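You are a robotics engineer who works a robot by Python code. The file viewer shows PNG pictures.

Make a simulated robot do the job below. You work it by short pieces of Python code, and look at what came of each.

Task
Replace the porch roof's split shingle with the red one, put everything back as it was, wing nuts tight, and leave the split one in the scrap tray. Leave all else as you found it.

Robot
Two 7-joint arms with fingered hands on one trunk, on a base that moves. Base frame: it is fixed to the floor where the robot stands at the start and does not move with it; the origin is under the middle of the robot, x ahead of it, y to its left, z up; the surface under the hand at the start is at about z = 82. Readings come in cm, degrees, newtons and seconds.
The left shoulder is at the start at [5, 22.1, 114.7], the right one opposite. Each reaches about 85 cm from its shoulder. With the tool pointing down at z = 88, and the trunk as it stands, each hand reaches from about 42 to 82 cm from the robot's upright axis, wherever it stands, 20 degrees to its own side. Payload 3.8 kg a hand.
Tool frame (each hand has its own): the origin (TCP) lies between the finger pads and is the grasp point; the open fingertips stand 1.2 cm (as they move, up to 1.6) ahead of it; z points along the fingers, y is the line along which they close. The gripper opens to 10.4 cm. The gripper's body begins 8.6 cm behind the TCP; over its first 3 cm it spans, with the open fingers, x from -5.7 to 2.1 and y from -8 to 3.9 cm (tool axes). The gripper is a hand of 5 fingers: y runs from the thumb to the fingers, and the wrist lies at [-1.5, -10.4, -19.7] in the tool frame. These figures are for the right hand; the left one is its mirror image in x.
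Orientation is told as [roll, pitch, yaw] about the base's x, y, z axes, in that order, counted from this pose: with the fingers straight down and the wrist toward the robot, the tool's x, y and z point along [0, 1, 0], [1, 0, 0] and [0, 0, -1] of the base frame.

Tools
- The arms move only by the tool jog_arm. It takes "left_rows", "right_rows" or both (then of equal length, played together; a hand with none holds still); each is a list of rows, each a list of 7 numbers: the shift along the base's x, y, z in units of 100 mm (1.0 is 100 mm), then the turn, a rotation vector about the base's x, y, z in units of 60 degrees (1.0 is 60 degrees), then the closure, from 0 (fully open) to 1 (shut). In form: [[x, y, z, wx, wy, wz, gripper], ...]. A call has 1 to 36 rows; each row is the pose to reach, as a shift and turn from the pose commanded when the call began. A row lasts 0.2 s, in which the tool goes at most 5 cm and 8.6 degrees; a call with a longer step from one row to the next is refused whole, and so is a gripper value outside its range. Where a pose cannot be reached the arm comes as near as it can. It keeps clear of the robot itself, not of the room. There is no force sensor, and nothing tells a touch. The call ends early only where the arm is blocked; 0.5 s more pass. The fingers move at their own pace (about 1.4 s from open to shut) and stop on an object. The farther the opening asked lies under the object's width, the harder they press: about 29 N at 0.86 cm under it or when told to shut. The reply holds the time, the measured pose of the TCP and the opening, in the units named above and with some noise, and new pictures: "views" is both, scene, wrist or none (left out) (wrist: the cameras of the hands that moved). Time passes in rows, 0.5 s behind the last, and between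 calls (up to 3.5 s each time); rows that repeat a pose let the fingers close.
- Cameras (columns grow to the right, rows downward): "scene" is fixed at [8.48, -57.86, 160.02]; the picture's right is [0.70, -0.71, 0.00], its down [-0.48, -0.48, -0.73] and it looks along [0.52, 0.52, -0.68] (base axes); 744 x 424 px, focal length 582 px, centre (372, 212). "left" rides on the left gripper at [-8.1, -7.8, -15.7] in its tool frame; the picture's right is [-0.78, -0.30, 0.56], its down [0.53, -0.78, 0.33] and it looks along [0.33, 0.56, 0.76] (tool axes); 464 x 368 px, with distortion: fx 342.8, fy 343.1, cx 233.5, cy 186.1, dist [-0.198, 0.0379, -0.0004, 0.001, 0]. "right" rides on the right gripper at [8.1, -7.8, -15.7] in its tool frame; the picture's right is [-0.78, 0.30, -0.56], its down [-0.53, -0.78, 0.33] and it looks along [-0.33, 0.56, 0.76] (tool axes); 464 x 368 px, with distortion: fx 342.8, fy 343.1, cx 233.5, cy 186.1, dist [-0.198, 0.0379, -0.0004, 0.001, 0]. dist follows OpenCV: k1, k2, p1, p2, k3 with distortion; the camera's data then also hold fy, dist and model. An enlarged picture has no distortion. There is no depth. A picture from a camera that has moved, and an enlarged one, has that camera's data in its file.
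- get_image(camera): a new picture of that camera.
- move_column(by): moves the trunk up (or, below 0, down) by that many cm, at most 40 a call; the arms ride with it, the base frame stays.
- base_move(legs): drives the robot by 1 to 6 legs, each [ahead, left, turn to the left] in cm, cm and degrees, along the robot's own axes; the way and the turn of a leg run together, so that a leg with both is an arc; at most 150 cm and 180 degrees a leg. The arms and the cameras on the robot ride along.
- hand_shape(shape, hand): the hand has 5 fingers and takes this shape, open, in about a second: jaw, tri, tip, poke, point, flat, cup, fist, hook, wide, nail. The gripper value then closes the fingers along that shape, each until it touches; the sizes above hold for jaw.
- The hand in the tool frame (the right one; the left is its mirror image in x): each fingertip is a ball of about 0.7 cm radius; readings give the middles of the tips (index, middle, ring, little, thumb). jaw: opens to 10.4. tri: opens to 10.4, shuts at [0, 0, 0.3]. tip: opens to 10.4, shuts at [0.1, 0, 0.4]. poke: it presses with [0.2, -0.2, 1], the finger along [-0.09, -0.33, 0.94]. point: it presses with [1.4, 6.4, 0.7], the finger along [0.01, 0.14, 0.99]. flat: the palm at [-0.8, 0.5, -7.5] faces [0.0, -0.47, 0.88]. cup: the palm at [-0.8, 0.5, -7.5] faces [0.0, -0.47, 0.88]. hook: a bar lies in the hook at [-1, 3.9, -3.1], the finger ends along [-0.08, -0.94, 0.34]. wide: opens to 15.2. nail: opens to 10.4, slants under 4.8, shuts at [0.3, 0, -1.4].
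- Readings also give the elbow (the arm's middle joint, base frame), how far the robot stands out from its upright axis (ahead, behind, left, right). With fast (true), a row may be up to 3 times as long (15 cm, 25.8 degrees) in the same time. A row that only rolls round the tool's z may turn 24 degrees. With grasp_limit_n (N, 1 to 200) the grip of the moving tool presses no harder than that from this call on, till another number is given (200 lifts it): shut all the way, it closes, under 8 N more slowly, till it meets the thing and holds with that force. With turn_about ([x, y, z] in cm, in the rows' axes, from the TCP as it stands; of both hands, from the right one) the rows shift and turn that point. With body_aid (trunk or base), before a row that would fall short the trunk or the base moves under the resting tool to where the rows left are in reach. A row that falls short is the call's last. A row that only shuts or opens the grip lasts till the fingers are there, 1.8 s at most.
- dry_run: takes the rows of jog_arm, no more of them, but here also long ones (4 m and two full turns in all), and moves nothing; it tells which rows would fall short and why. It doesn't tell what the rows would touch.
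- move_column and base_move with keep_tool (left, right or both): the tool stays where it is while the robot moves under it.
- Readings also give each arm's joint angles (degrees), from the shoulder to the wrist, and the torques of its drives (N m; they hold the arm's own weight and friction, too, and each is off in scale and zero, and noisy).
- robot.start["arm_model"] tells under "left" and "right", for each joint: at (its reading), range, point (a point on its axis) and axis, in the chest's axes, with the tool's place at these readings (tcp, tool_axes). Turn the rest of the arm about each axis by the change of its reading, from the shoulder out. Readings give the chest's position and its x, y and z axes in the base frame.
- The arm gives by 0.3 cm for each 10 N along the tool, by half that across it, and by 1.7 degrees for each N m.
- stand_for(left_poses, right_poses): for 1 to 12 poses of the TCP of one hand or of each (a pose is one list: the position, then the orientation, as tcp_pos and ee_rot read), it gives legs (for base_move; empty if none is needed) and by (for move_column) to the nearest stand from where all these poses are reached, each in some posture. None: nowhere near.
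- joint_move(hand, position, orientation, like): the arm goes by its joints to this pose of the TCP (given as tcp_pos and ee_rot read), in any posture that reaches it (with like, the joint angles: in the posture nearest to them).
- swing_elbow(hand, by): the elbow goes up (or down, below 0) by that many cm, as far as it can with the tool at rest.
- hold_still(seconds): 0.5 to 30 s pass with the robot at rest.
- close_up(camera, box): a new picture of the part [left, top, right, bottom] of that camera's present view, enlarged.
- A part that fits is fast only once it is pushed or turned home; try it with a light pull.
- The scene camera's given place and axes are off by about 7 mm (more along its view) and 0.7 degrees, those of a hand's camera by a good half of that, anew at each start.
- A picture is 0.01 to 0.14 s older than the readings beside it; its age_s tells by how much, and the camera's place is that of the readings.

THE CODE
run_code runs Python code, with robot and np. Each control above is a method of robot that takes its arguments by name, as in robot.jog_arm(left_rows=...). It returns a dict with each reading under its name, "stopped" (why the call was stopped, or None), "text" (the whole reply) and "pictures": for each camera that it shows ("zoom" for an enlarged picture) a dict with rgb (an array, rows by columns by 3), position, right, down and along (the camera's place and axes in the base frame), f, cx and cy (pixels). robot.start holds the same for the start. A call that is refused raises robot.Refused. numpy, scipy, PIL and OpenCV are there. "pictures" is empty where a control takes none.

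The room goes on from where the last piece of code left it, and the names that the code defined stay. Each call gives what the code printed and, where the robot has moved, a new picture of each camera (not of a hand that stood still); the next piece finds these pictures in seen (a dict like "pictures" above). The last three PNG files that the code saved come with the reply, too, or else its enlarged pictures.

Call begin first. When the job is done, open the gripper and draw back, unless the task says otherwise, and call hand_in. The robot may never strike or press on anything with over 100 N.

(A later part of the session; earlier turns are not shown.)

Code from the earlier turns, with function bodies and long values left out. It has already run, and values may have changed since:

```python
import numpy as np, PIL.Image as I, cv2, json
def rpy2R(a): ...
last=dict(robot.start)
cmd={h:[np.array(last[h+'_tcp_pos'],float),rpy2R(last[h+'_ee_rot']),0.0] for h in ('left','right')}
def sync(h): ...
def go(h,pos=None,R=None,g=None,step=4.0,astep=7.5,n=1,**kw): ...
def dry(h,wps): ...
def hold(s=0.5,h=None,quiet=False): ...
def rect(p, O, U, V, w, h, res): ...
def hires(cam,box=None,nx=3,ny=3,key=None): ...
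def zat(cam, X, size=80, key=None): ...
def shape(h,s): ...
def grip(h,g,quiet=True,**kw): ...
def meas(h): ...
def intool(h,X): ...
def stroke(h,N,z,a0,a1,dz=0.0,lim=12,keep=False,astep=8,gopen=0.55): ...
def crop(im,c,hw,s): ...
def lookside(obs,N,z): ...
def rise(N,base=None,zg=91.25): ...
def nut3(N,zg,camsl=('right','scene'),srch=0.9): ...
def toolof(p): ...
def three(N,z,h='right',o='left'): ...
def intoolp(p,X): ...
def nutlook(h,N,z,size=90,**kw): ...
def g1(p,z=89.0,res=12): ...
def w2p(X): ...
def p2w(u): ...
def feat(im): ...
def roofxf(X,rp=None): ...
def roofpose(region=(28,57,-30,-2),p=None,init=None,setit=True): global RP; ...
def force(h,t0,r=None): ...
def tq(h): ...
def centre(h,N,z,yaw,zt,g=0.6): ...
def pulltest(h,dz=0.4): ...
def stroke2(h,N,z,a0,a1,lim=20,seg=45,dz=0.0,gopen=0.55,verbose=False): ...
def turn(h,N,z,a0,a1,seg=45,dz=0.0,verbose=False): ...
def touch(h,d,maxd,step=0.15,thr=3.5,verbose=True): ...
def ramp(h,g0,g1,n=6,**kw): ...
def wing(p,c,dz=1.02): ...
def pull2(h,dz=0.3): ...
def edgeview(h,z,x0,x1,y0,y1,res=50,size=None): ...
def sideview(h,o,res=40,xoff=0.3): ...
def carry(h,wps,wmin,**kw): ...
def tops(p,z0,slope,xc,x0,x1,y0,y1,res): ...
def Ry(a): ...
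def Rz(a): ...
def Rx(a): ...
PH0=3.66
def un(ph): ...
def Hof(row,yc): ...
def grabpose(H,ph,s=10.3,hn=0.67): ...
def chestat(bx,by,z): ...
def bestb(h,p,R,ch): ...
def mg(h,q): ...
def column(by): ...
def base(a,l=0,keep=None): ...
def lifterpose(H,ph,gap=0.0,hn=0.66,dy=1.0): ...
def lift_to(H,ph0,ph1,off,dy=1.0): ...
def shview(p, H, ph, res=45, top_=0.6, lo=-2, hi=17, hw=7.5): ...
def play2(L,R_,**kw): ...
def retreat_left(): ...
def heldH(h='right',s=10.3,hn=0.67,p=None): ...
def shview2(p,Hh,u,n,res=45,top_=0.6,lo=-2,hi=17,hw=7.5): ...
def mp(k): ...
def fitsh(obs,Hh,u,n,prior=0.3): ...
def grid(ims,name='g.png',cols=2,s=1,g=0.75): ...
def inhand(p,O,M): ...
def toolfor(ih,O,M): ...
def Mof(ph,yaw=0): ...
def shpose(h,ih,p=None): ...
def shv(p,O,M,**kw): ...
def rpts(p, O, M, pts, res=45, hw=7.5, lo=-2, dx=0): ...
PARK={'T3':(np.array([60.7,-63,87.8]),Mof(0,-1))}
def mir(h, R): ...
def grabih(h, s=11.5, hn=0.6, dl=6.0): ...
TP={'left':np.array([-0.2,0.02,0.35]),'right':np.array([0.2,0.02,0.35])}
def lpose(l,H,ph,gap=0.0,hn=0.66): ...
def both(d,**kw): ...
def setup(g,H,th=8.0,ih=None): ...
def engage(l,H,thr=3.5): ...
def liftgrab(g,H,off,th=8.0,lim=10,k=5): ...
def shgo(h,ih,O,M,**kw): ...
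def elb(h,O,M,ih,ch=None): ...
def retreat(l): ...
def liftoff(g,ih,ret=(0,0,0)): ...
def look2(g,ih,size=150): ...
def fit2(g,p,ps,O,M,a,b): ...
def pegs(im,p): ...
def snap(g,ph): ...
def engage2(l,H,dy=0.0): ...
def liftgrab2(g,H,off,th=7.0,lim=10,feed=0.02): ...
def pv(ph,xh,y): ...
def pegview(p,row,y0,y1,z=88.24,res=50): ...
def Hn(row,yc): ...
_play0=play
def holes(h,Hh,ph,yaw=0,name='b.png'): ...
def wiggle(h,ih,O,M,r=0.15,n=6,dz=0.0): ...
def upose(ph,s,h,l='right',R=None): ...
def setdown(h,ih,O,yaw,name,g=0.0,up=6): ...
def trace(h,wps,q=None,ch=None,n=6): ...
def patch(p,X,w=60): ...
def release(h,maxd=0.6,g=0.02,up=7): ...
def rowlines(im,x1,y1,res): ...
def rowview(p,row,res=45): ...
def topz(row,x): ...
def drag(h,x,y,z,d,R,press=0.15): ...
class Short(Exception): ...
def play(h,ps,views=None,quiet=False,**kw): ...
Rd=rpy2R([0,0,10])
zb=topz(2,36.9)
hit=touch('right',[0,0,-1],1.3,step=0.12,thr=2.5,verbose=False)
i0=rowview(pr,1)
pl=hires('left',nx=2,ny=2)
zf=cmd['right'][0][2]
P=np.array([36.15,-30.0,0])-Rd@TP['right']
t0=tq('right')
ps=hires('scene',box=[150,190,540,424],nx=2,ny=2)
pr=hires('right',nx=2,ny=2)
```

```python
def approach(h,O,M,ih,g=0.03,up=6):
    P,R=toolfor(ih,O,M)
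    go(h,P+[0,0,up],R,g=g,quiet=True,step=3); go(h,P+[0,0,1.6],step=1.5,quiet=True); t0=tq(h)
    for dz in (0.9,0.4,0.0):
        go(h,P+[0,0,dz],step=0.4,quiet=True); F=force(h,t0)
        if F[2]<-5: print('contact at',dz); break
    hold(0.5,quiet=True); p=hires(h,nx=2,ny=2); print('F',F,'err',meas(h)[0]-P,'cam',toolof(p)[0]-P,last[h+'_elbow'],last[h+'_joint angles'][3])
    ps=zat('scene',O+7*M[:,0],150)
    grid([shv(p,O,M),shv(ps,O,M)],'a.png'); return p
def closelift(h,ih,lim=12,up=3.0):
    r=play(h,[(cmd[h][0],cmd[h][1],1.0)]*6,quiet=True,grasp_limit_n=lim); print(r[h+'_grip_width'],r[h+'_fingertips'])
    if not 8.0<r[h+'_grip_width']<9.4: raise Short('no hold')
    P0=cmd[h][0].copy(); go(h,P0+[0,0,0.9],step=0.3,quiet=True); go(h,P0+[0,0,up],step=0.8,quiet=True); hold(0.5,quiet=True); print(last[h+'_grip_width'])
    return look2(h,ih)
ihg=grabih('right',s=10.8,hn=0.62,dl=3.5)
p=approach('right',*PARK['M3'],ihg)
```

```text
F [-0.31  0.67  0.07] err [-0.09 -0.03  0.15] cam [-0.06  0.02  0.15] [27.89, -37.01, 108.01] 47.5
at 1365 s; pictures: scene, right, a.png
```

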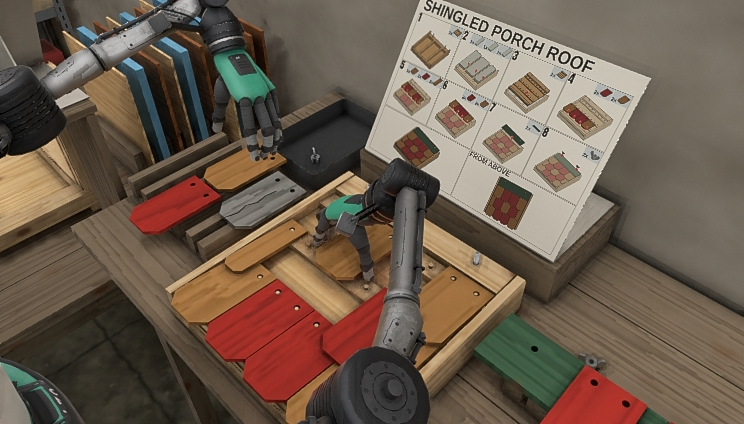

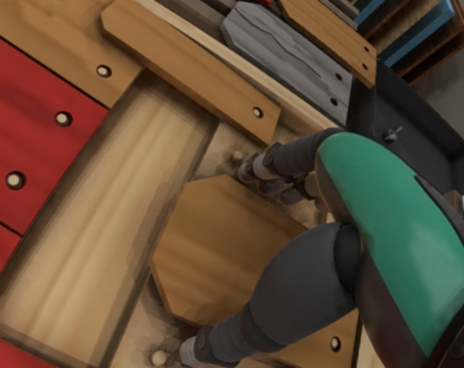

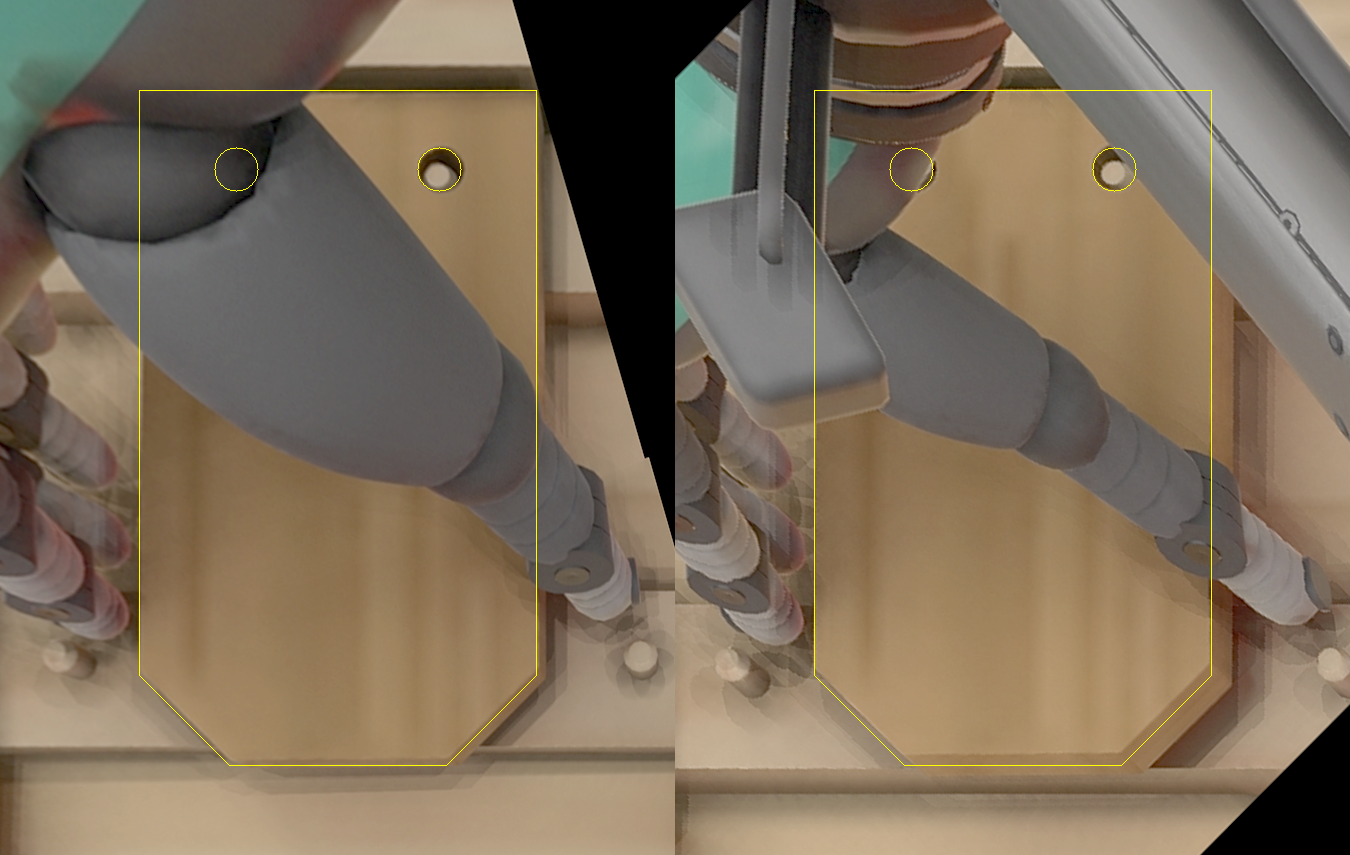

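```python
go('right',cmd['right'][0]+[0,0,-0.15],quiet=True)
p,ps,O,M=closelift('right',ihg)
H=np.array([51.9,-12.42,87.74])
shgo('right',ihg,H+[0,0,4],Mof(8),step=2.5); hold(0.7,quiet=True)
p,ps,O,M=look2('right',ihg)
```

```text
8.12 [[0.65, 4.95, 0.4], [-1.16, 4.98, 0.42], [-2.87, 5.04, 0.03], [-4.29, 4.55, -1.31], [0.12, -4.76, 0.34]]
8.08
at 1372 s; pictures: scene, right, a.png
```

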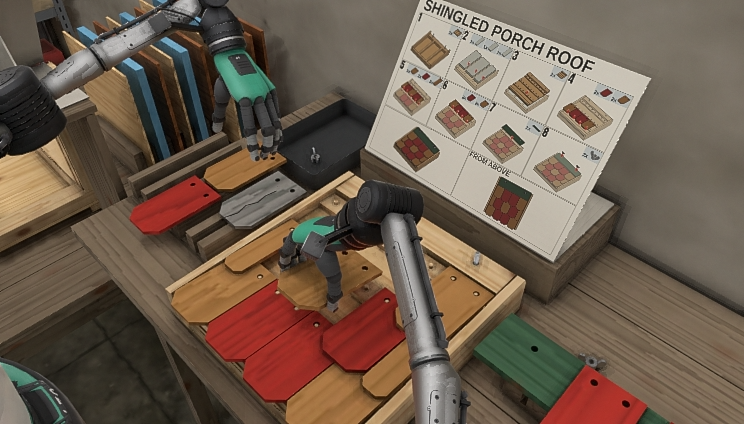

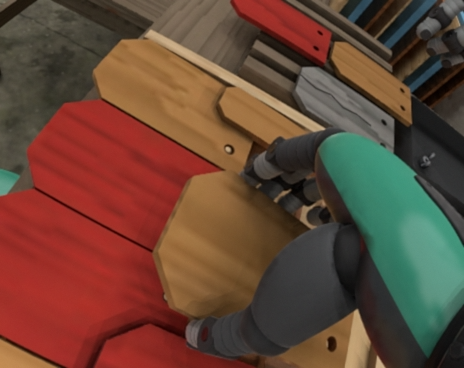

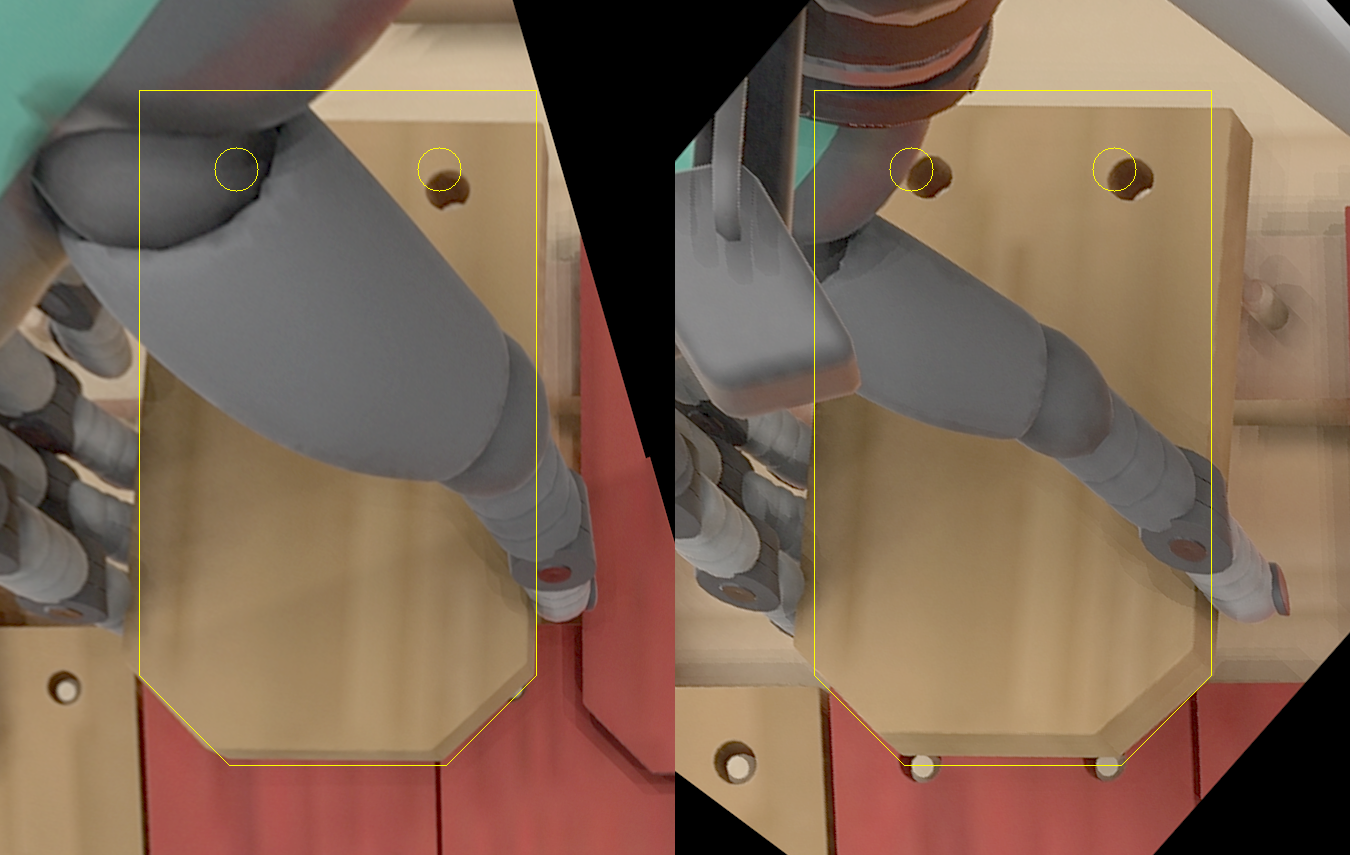

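```python
ihM3=fit2('right',p,ps,O,M,{'or':(447,189),'hr':(540,123),'tl':(212,747),'tr':(437,750),'sr':(528,655),'sl':(124,655)},{'hr':(1231,109),'or':(1131,179),'ol':(930,176),'tl':(879,732),'tr':(1095,733),'sl':(794,644)})
def hover(h,ih,H,ph=10.5,dz=0.8,yaw=0):
    shgo(h,ih,H+[0,0,dz+1.2],Mof(ph,yaw),step=1.5); shgo(h,ih,H+[0,0,dz],Mof(ph,yaw),step=0.5); hold(0.7,quiet=True)
    p=hires(h,nx=2,ny=2); O,M=H+[0,0,dz],Mof(ph,yaw); print('by camera',shpose(h,ih,p)[0]-O,'by reading',shpose(h,ih)[0]-O,last[h+'_grip_width'])
    ps=zat('scene',O+7*M[:,0],150); grid([shv(p,O,M),shv(ps,O,M)],'b.png'); return p,ps,O,M
p,ps,O,M=hover('right',ihM3,H)
```

```text
shift (to tail, right, up) [-0.24 -0.03  0.17] turn (roll, pitch+ = tail down, yaw) [-0.63 -5.4   0.  ] res [0.05 0.07 0.07 0.1  0.05 0.06 0.04 0.04 0.06 0.02 0.08 0.07]
O [ 51.87 -12.18  91.08] pitch 13.047366450636563 ih [-11.04   0.04   0.71]
by camera [-0.22  0.06  0.2 ] by reading [-0.11  0.02  0.09] 7.91
at 1374 s; pictures: scene, right, a.png, b.png
```

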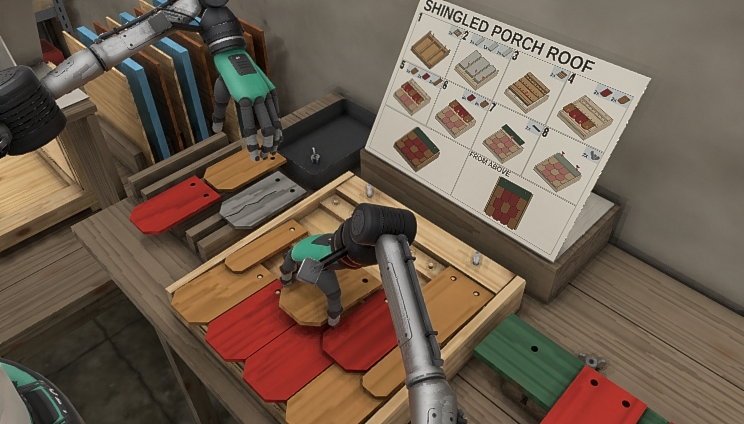

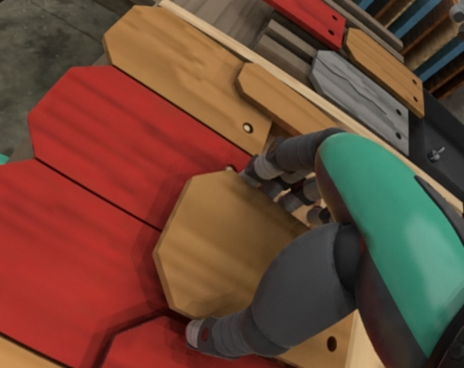

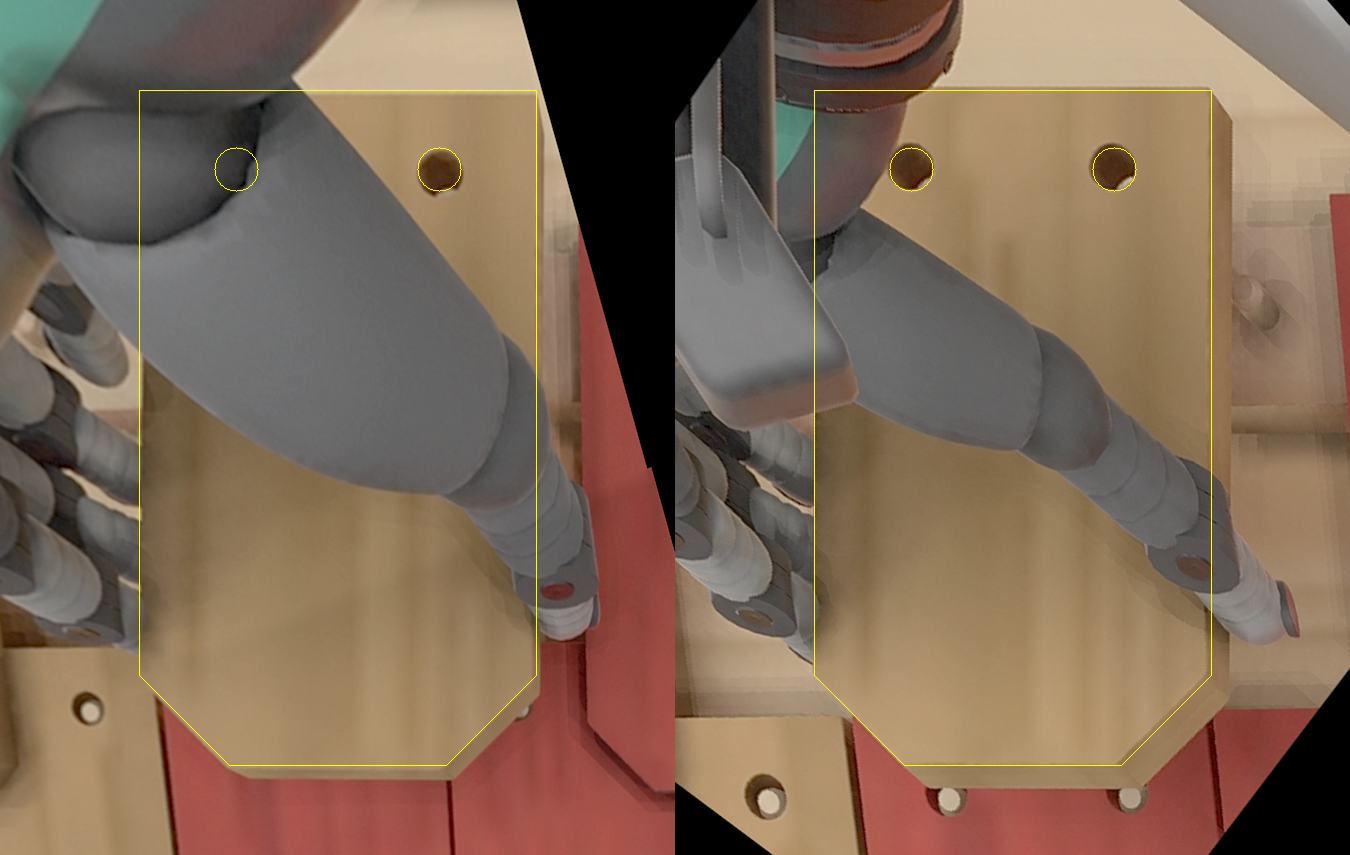

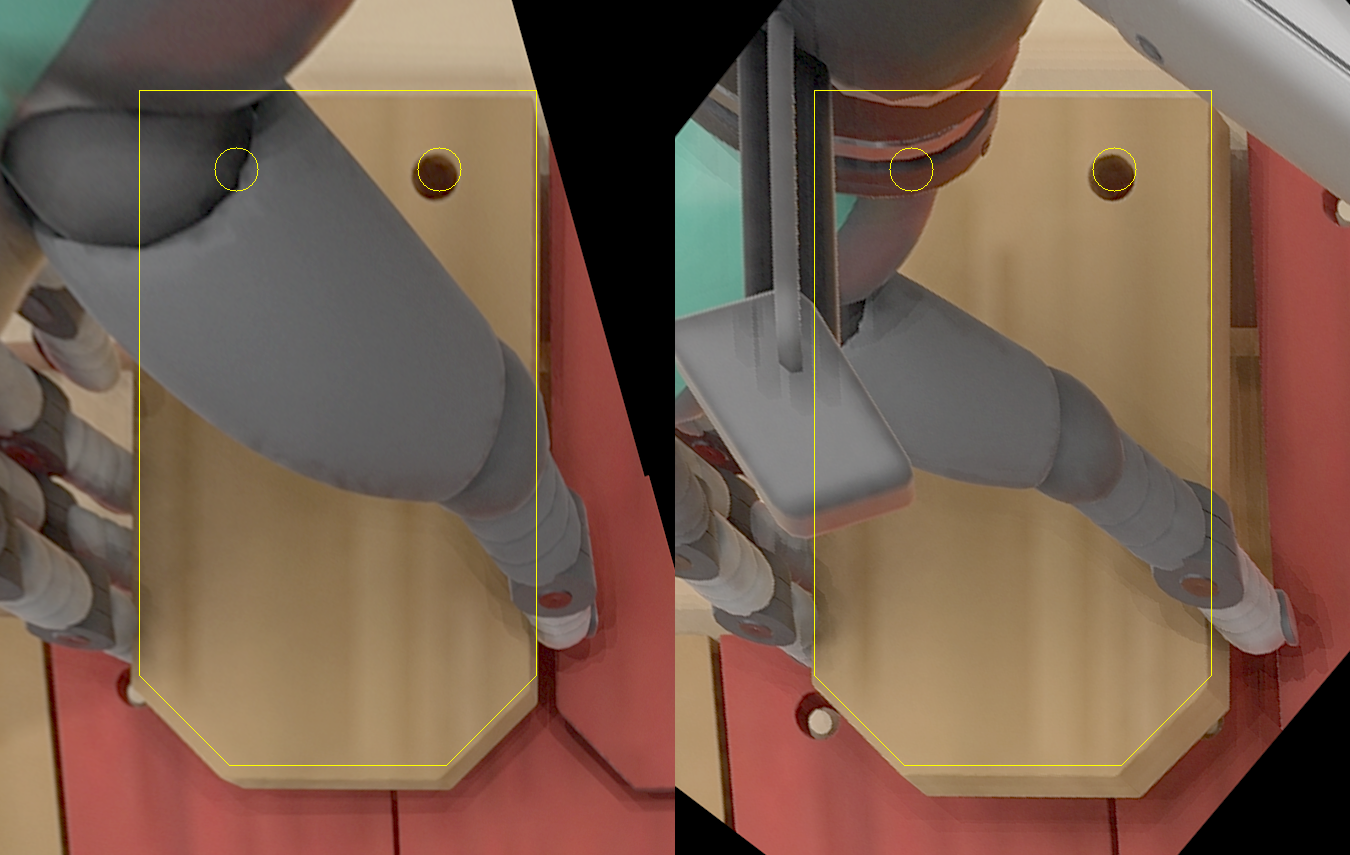

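```python
def seat(h,ih,Hb,ph=11.5,yaw=0,r=0.12):
    t0=tq(h)
    for dz,a in [(0.75,ph-0.7),(0.45,ph-0.5),(0.2,ph-0.3),(0.0,ph),(-0.22,ph+0.8)]:
        shgo(h,ih,Hb+[0,0,dz],Mof(a,yaw),step=0.2); F=force(h,t0); print(dz,F)
        if F[2]<-4: break
    wiggle(h,ih,Hb+[0,0,dz],Mof(a,yaw),r=r); print(force(h,t0),last[h+'_grip_width'])
seat('right',ihM3,H+[0.25,0,-0.1])
p,ps=holes('right',H,11.5)
```

```text
0.75 [-0.06  0.76  0.3 ]
0.45 [0.01 0.04 0.73]
0.2 [ 0.1   1.21 -0.56]
0.0 [-0.35  0.92 -0.15]
-0.22 [ 0.4  1.3 -1.1]
[ 0.71  0.35 -0.23] 7.92
at 1379 s; pictures: scene, right, b.png
```

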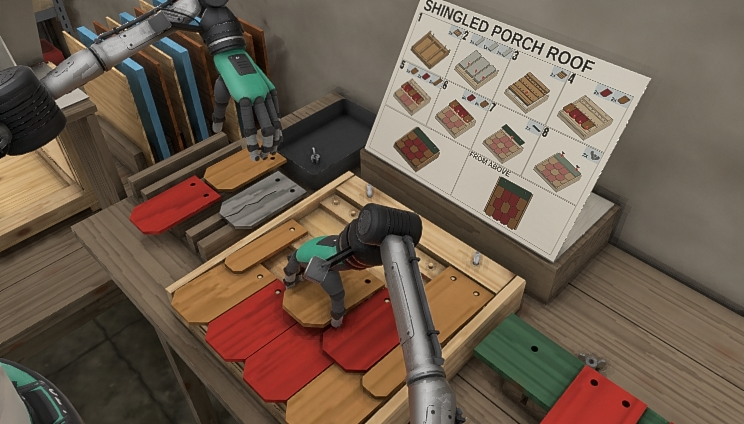

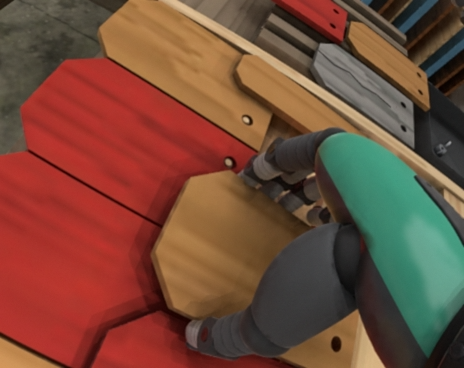

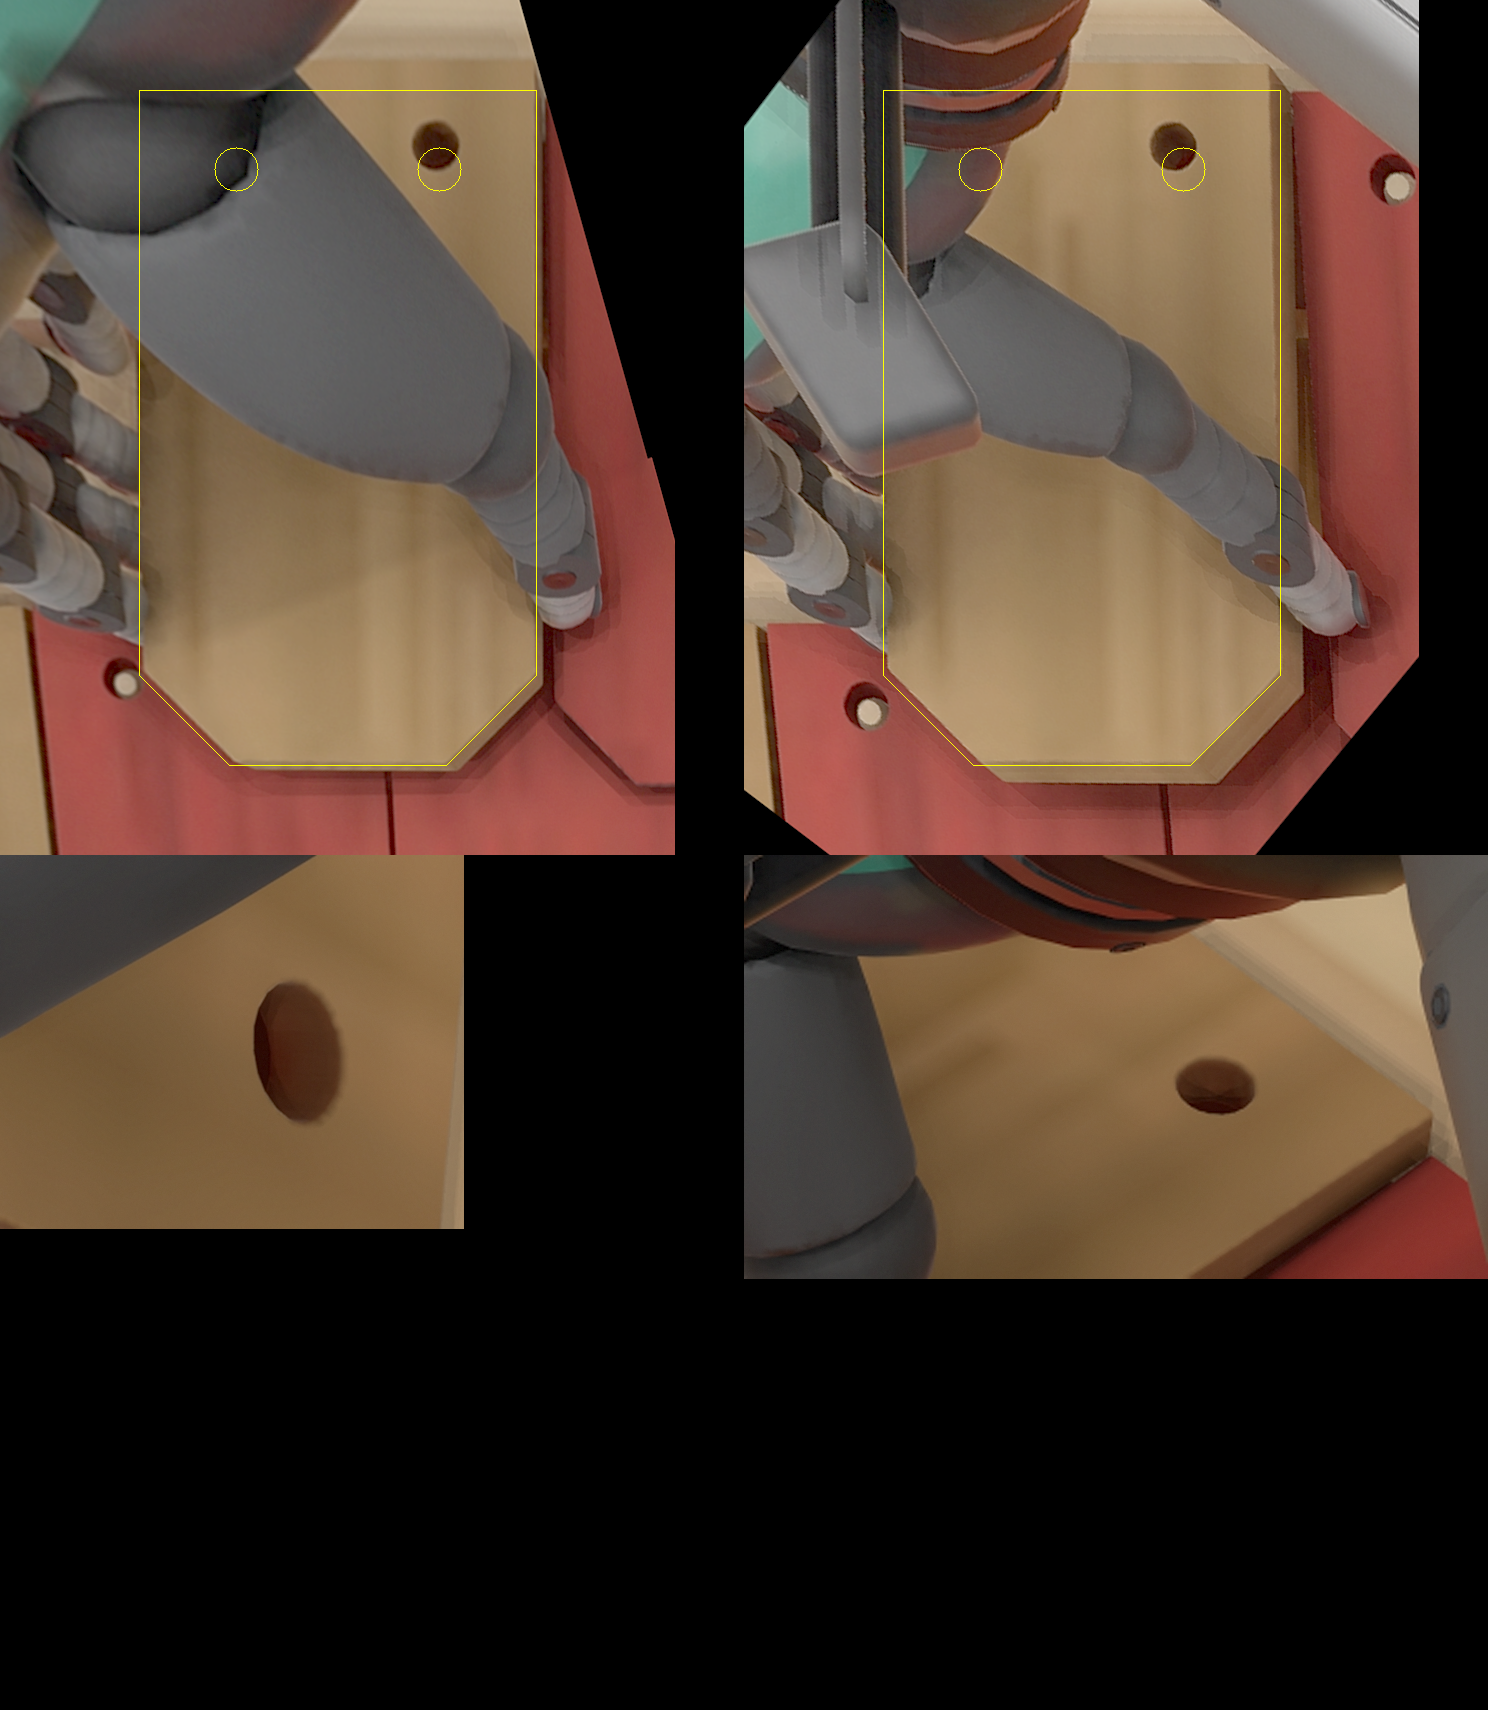

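```python
t0=tq('right'); go('right',cmd['right'][0]+[-0.33,0,0],step=0.08,quiet=True); hold(0.5,quiet=True); print(force('right',t0))
p,ps=holes('right',H,11.5)
```

```text
[-1.46  0.13 -0.65]
at 1381 s; pictures: scene, right, b.png
```

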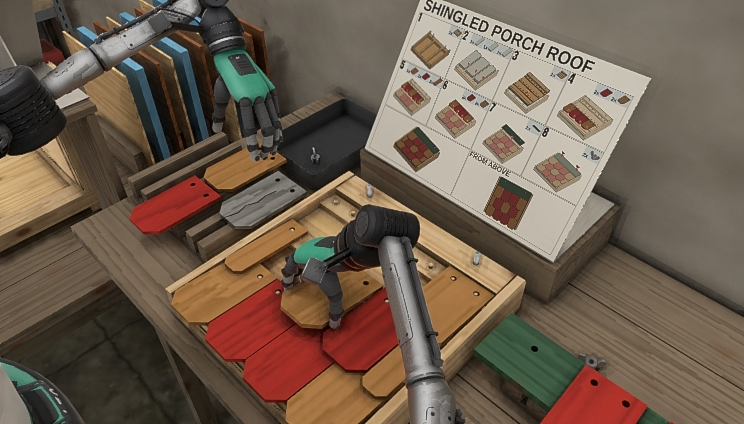

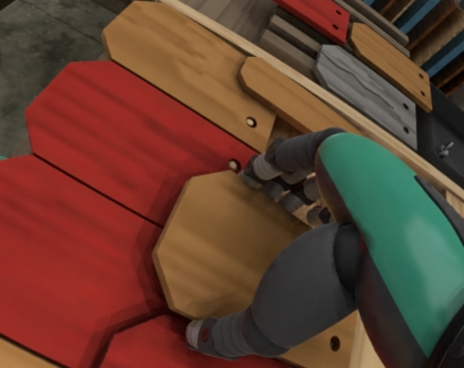

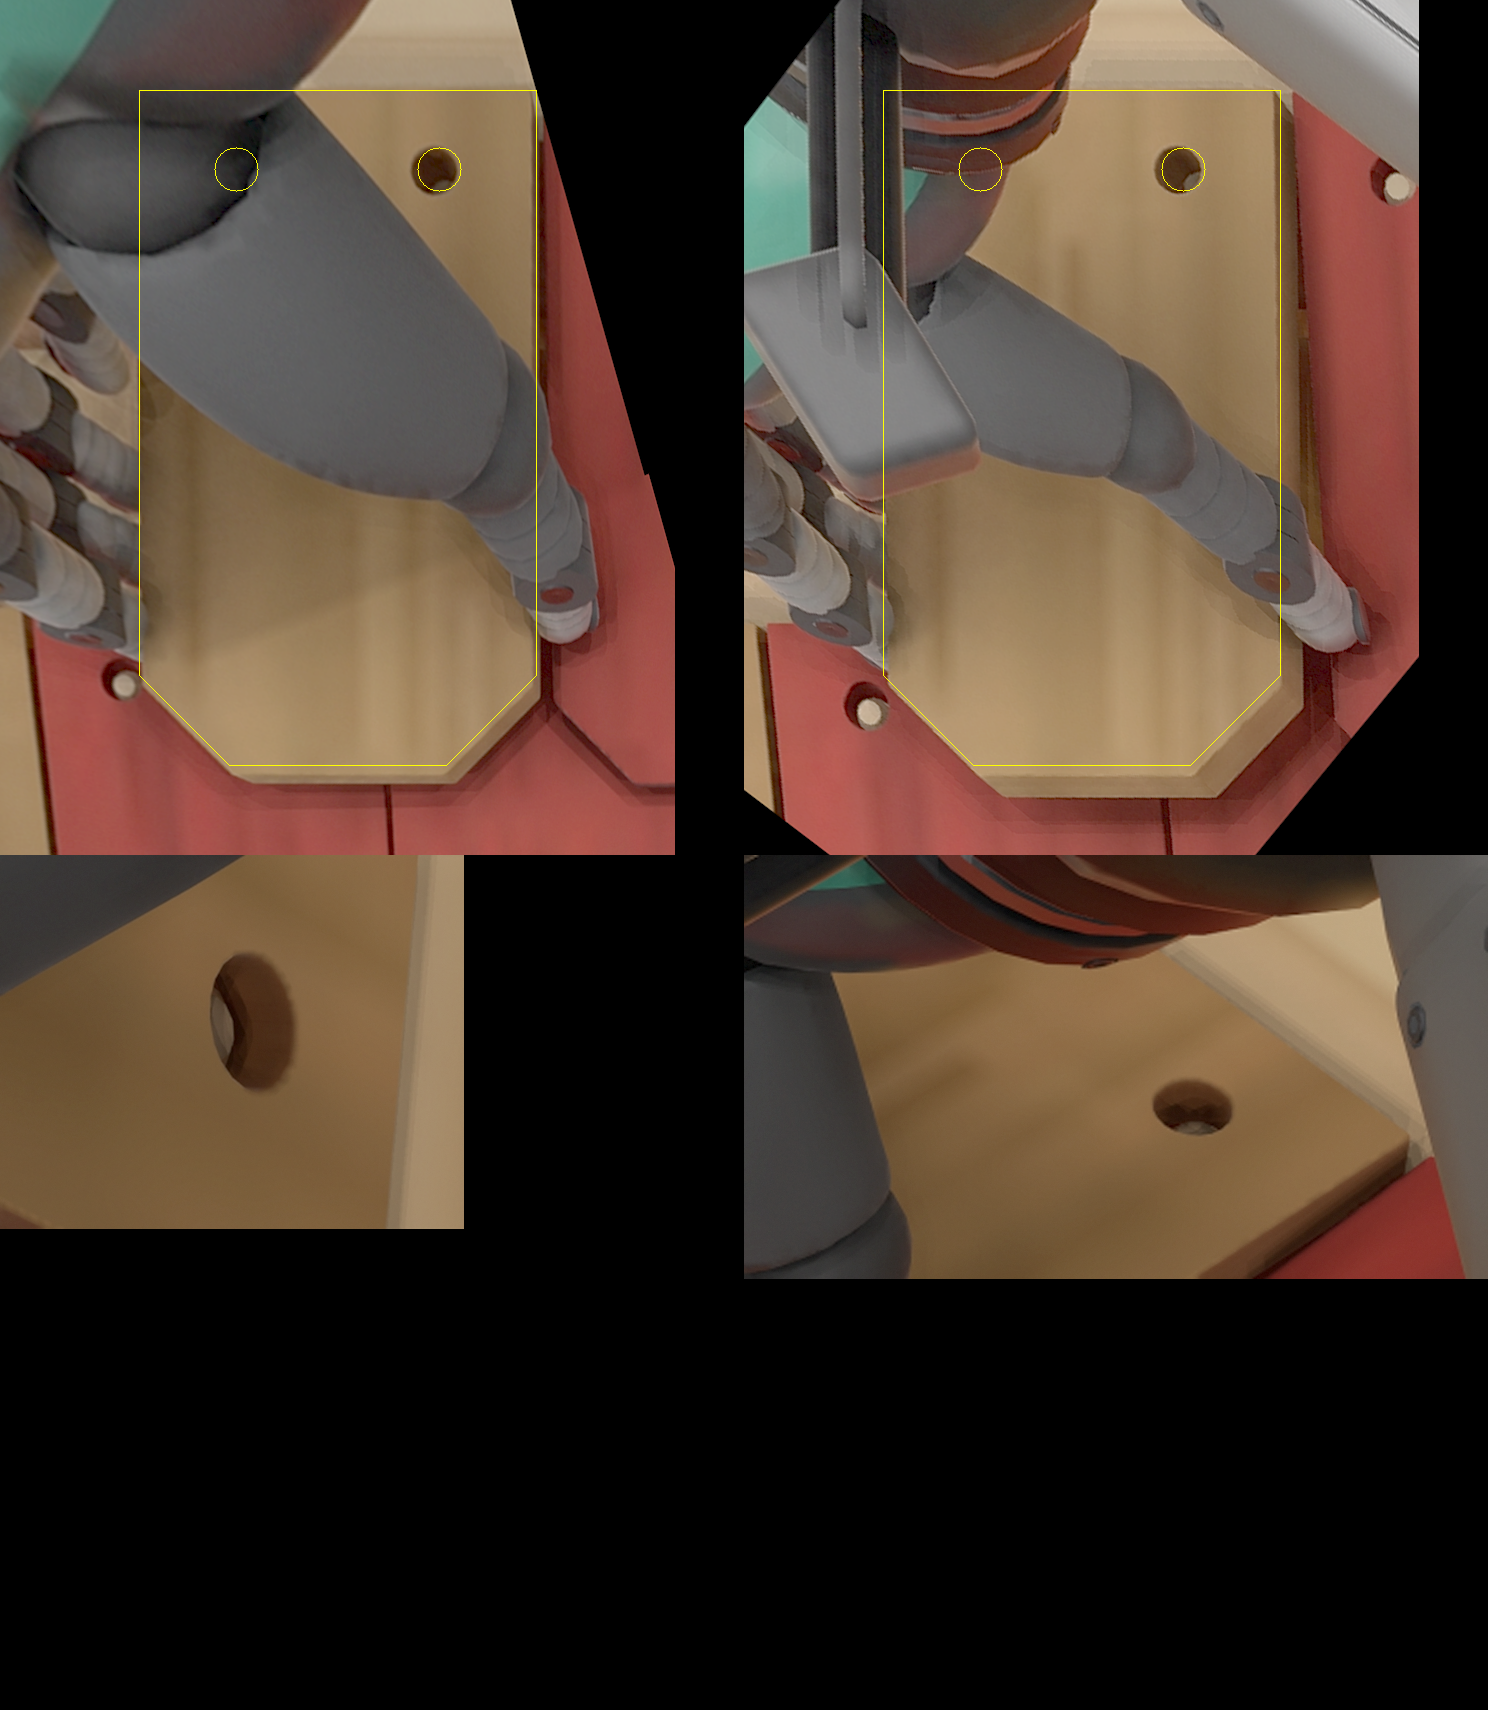

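```python
release('right',maxd=0.3)
go('right',(44,-30,104),quiet=True); hold(0.5,quiet=True)
ps=hires('scene',box=[150,190,540,424],nx=2,ny=2); pr=hires('right',nx=2,ny=2)
grid([rowview(ps,1),rowview(pr,1)],'a.png',cols=1)
```

```text
lowered 0.15 [-0.22  1.37 -2.84]
at 1388 s; pictures: scene, right, a.png
```

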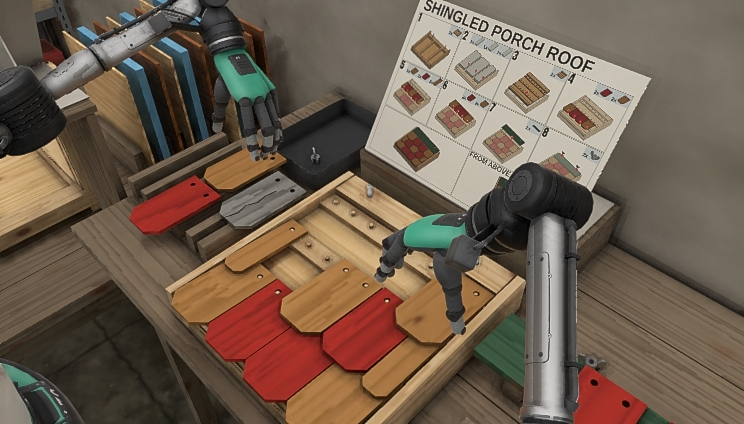

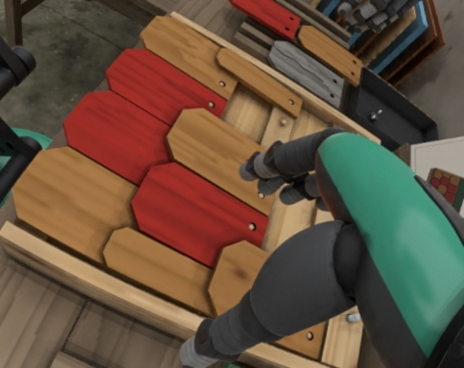

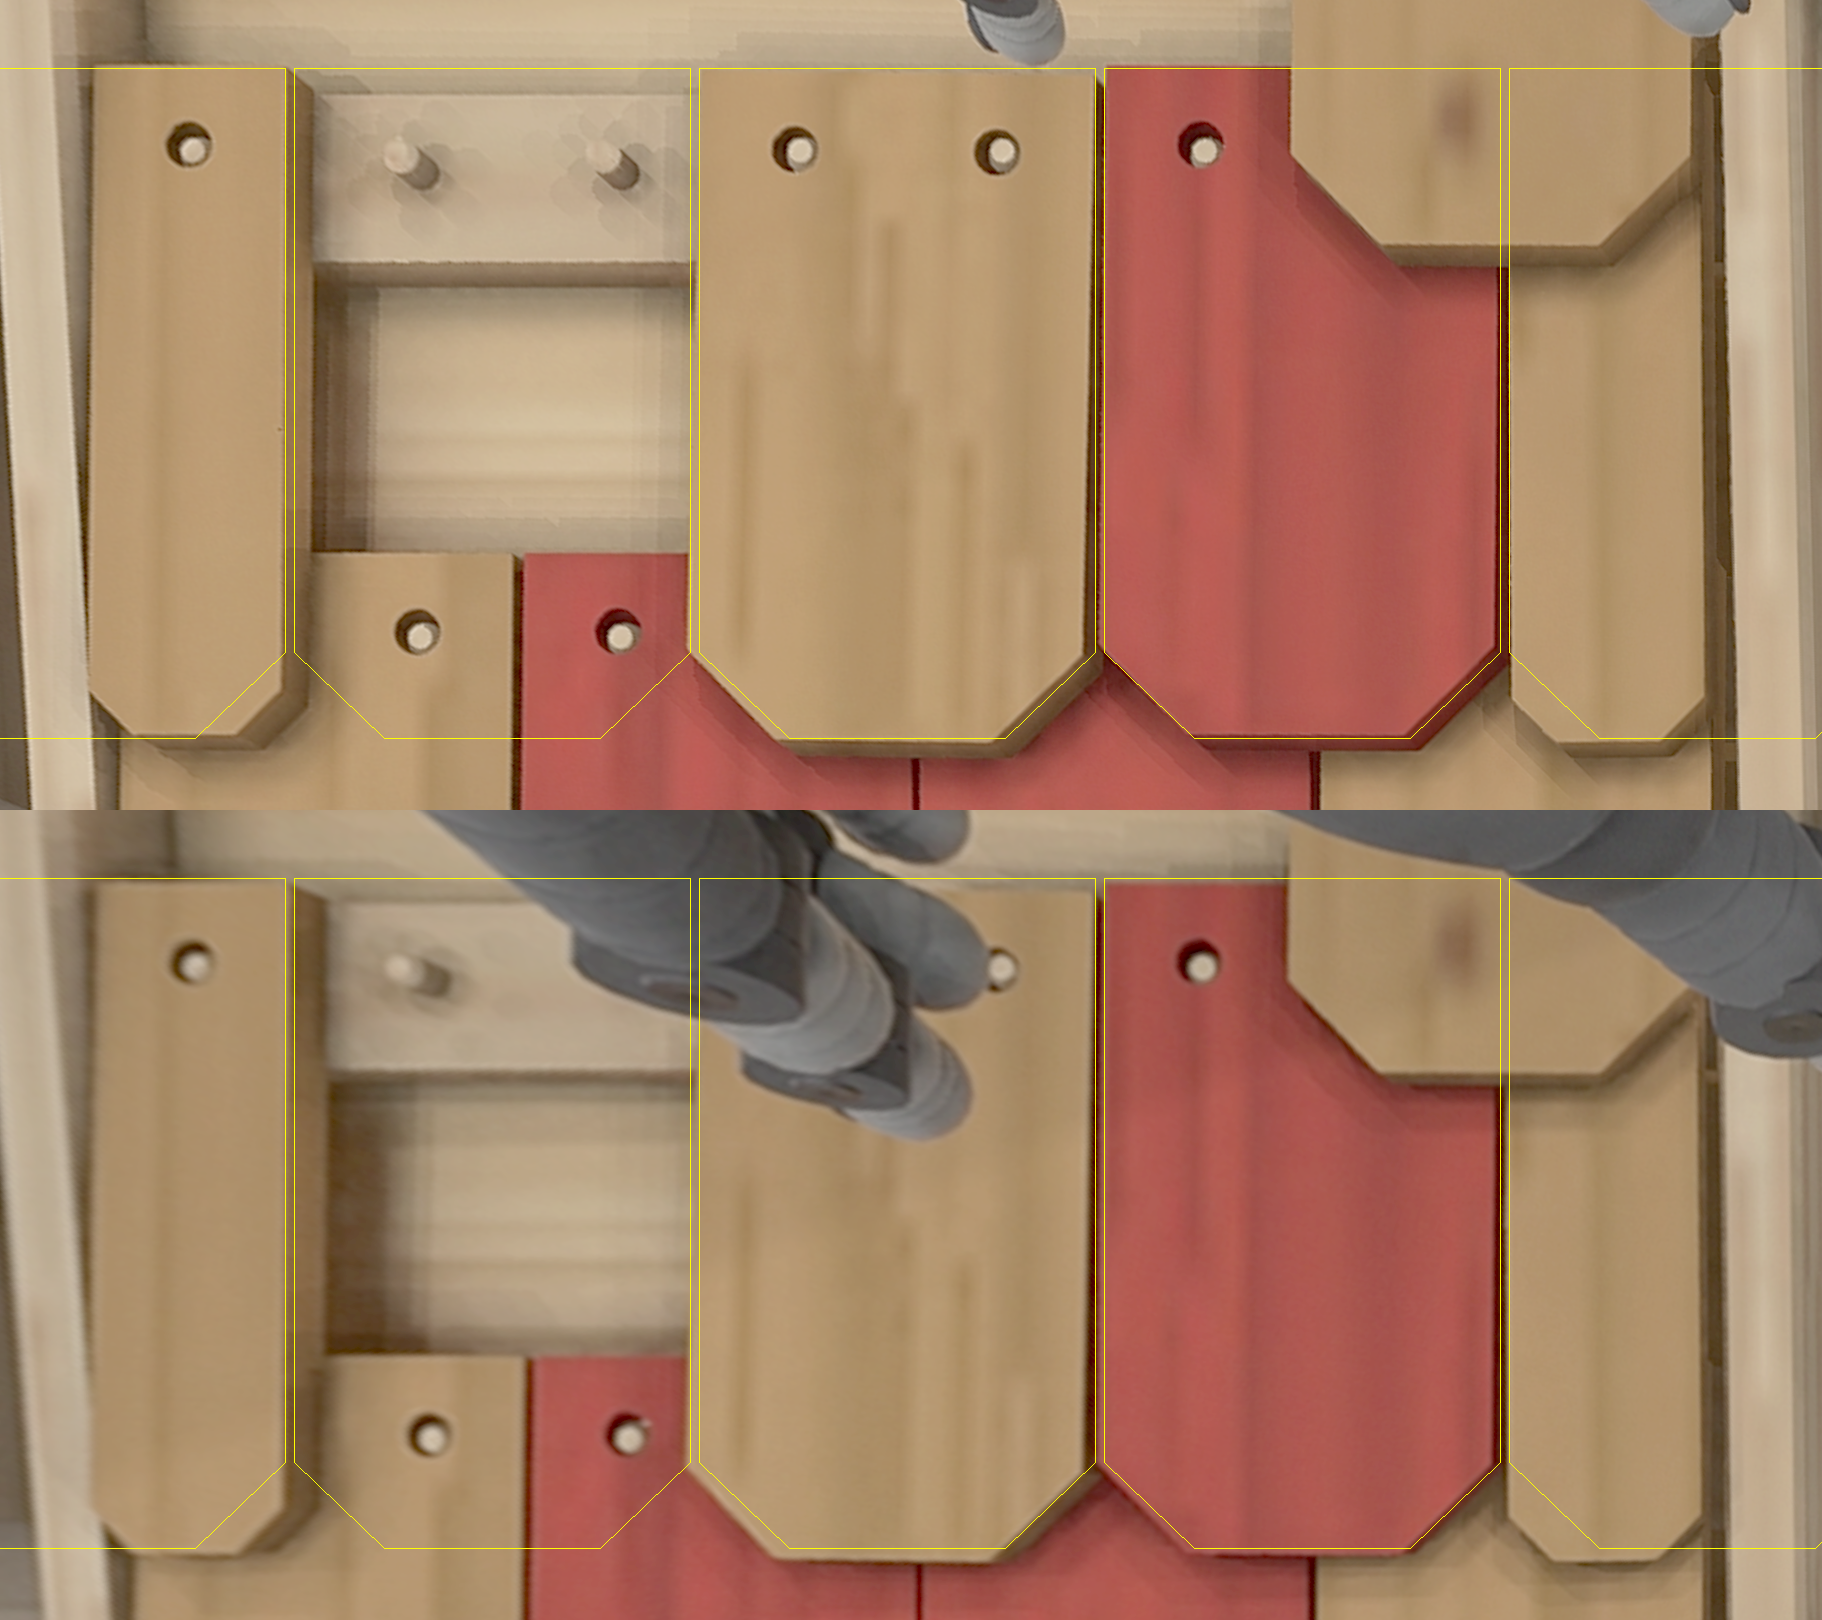

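```python
def edge_y(row,y0,s0=9.5,s1=12,w=0.8):
    # position of a shingle's right top edge (bright -> dark going to -y) near y0, from the scene camera
    Hh=Hn(row,y0); u,n=un(PH0); p=zat('scene',Hh+(s0+s1)/2*u,70)
    im,_=rect(p,Hh+0.6*n+s0*u+[0,w,0],[0,-1,0],u,2*w,s1-s0,100); g=im.astype(float).sum(2).mean(0); d=np.convolve(g,[1,1,1,0,-1,-1,-1],'same')[5:-5]
    return y0+w-(np.argmin(d)+5)/100
print(edge_y(1,-16.8),edge_y(1,-25.8))
Rd=rpy2R([0,0,-10]); go('left',(42,0,101),Rd,quiet=True); shape('left','poke'); hold(0.5,quiet=True); grip('left',1.0); print(last['left_fingertips'])
P=np.array([39.8,-6.4,topz(2,39.8)+0.7])-Rd@TP['left']
go('left',P+[0,0,3],quiet=True); go('left',P+[0,0,0.7],step=1,quiet=True)
hit=touch('left',[0,0,-1],1.2,step=0.12,thr=2.5,verbose=False); print(hit,cmd['left'][0]-P)
go('left',cmd['left'][0]+[0,0,0.18],quiet=True); t0=tq('left')
for k in range(12):
    go('left',cmd['left'][0]+[0,-0.3 if k==0 else -0.1,0],quiet=True); e=edge_y(1,-16.8); print(cmd['left'][0][1].round(2),round(e,2),force('left',t0))
    if e<-16.76: break
go('left',cmd['left'][0]+[0,0.6,0.1],step=0.3,quiet=True); go('left',cmd['left'][0]+[0,0,4],quiet=True); go('left',(38,12,101),rpy2R([-5,0,-80]),quiet=True); shape('left','jaw')
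ps=hires('scene',box=[150,190,540,424],nx=2,ny=2); grid([rowview(ps,1)],'a.png',cols=1)
```

```text
-16.65 -25.75
[[-0.17, -0.02, 0.33], [0.94, -0.33, -4.7], [2.46, -0.74, -5.5], [3.68, -0.94, -6.19], [-0.61, -0.29, -4.09]]
True [ 0.    0.   -0.38]
-6.5 -16.65 [ 1.37 -2.76 -2.29]
-6.6 -16.65 [ 1.42 -2.73 -4.18]
-6.7 -16.65 [ 1.85 -2.32 -2.33]
-6.8 -16.65 [ 1.81 -3.37 -2.13]
-6.9 -16.65 [ 2.73 -4.05 -2.94]
-7.0 -16.65 [ 3.1  -4.37 -2.73]
-7.1 -16.73 [ 3.65 -4.45 -3.19]
-7.2 -16.74 [ 3.   -3.6  -3.12]
-7.3 -16.75 [ 4.39 -4.7  -2.89]
-7.4 -16.82 [ 2.46 -3.38  1.01]
at 1412 s; pictures: scene, left, a.png
```

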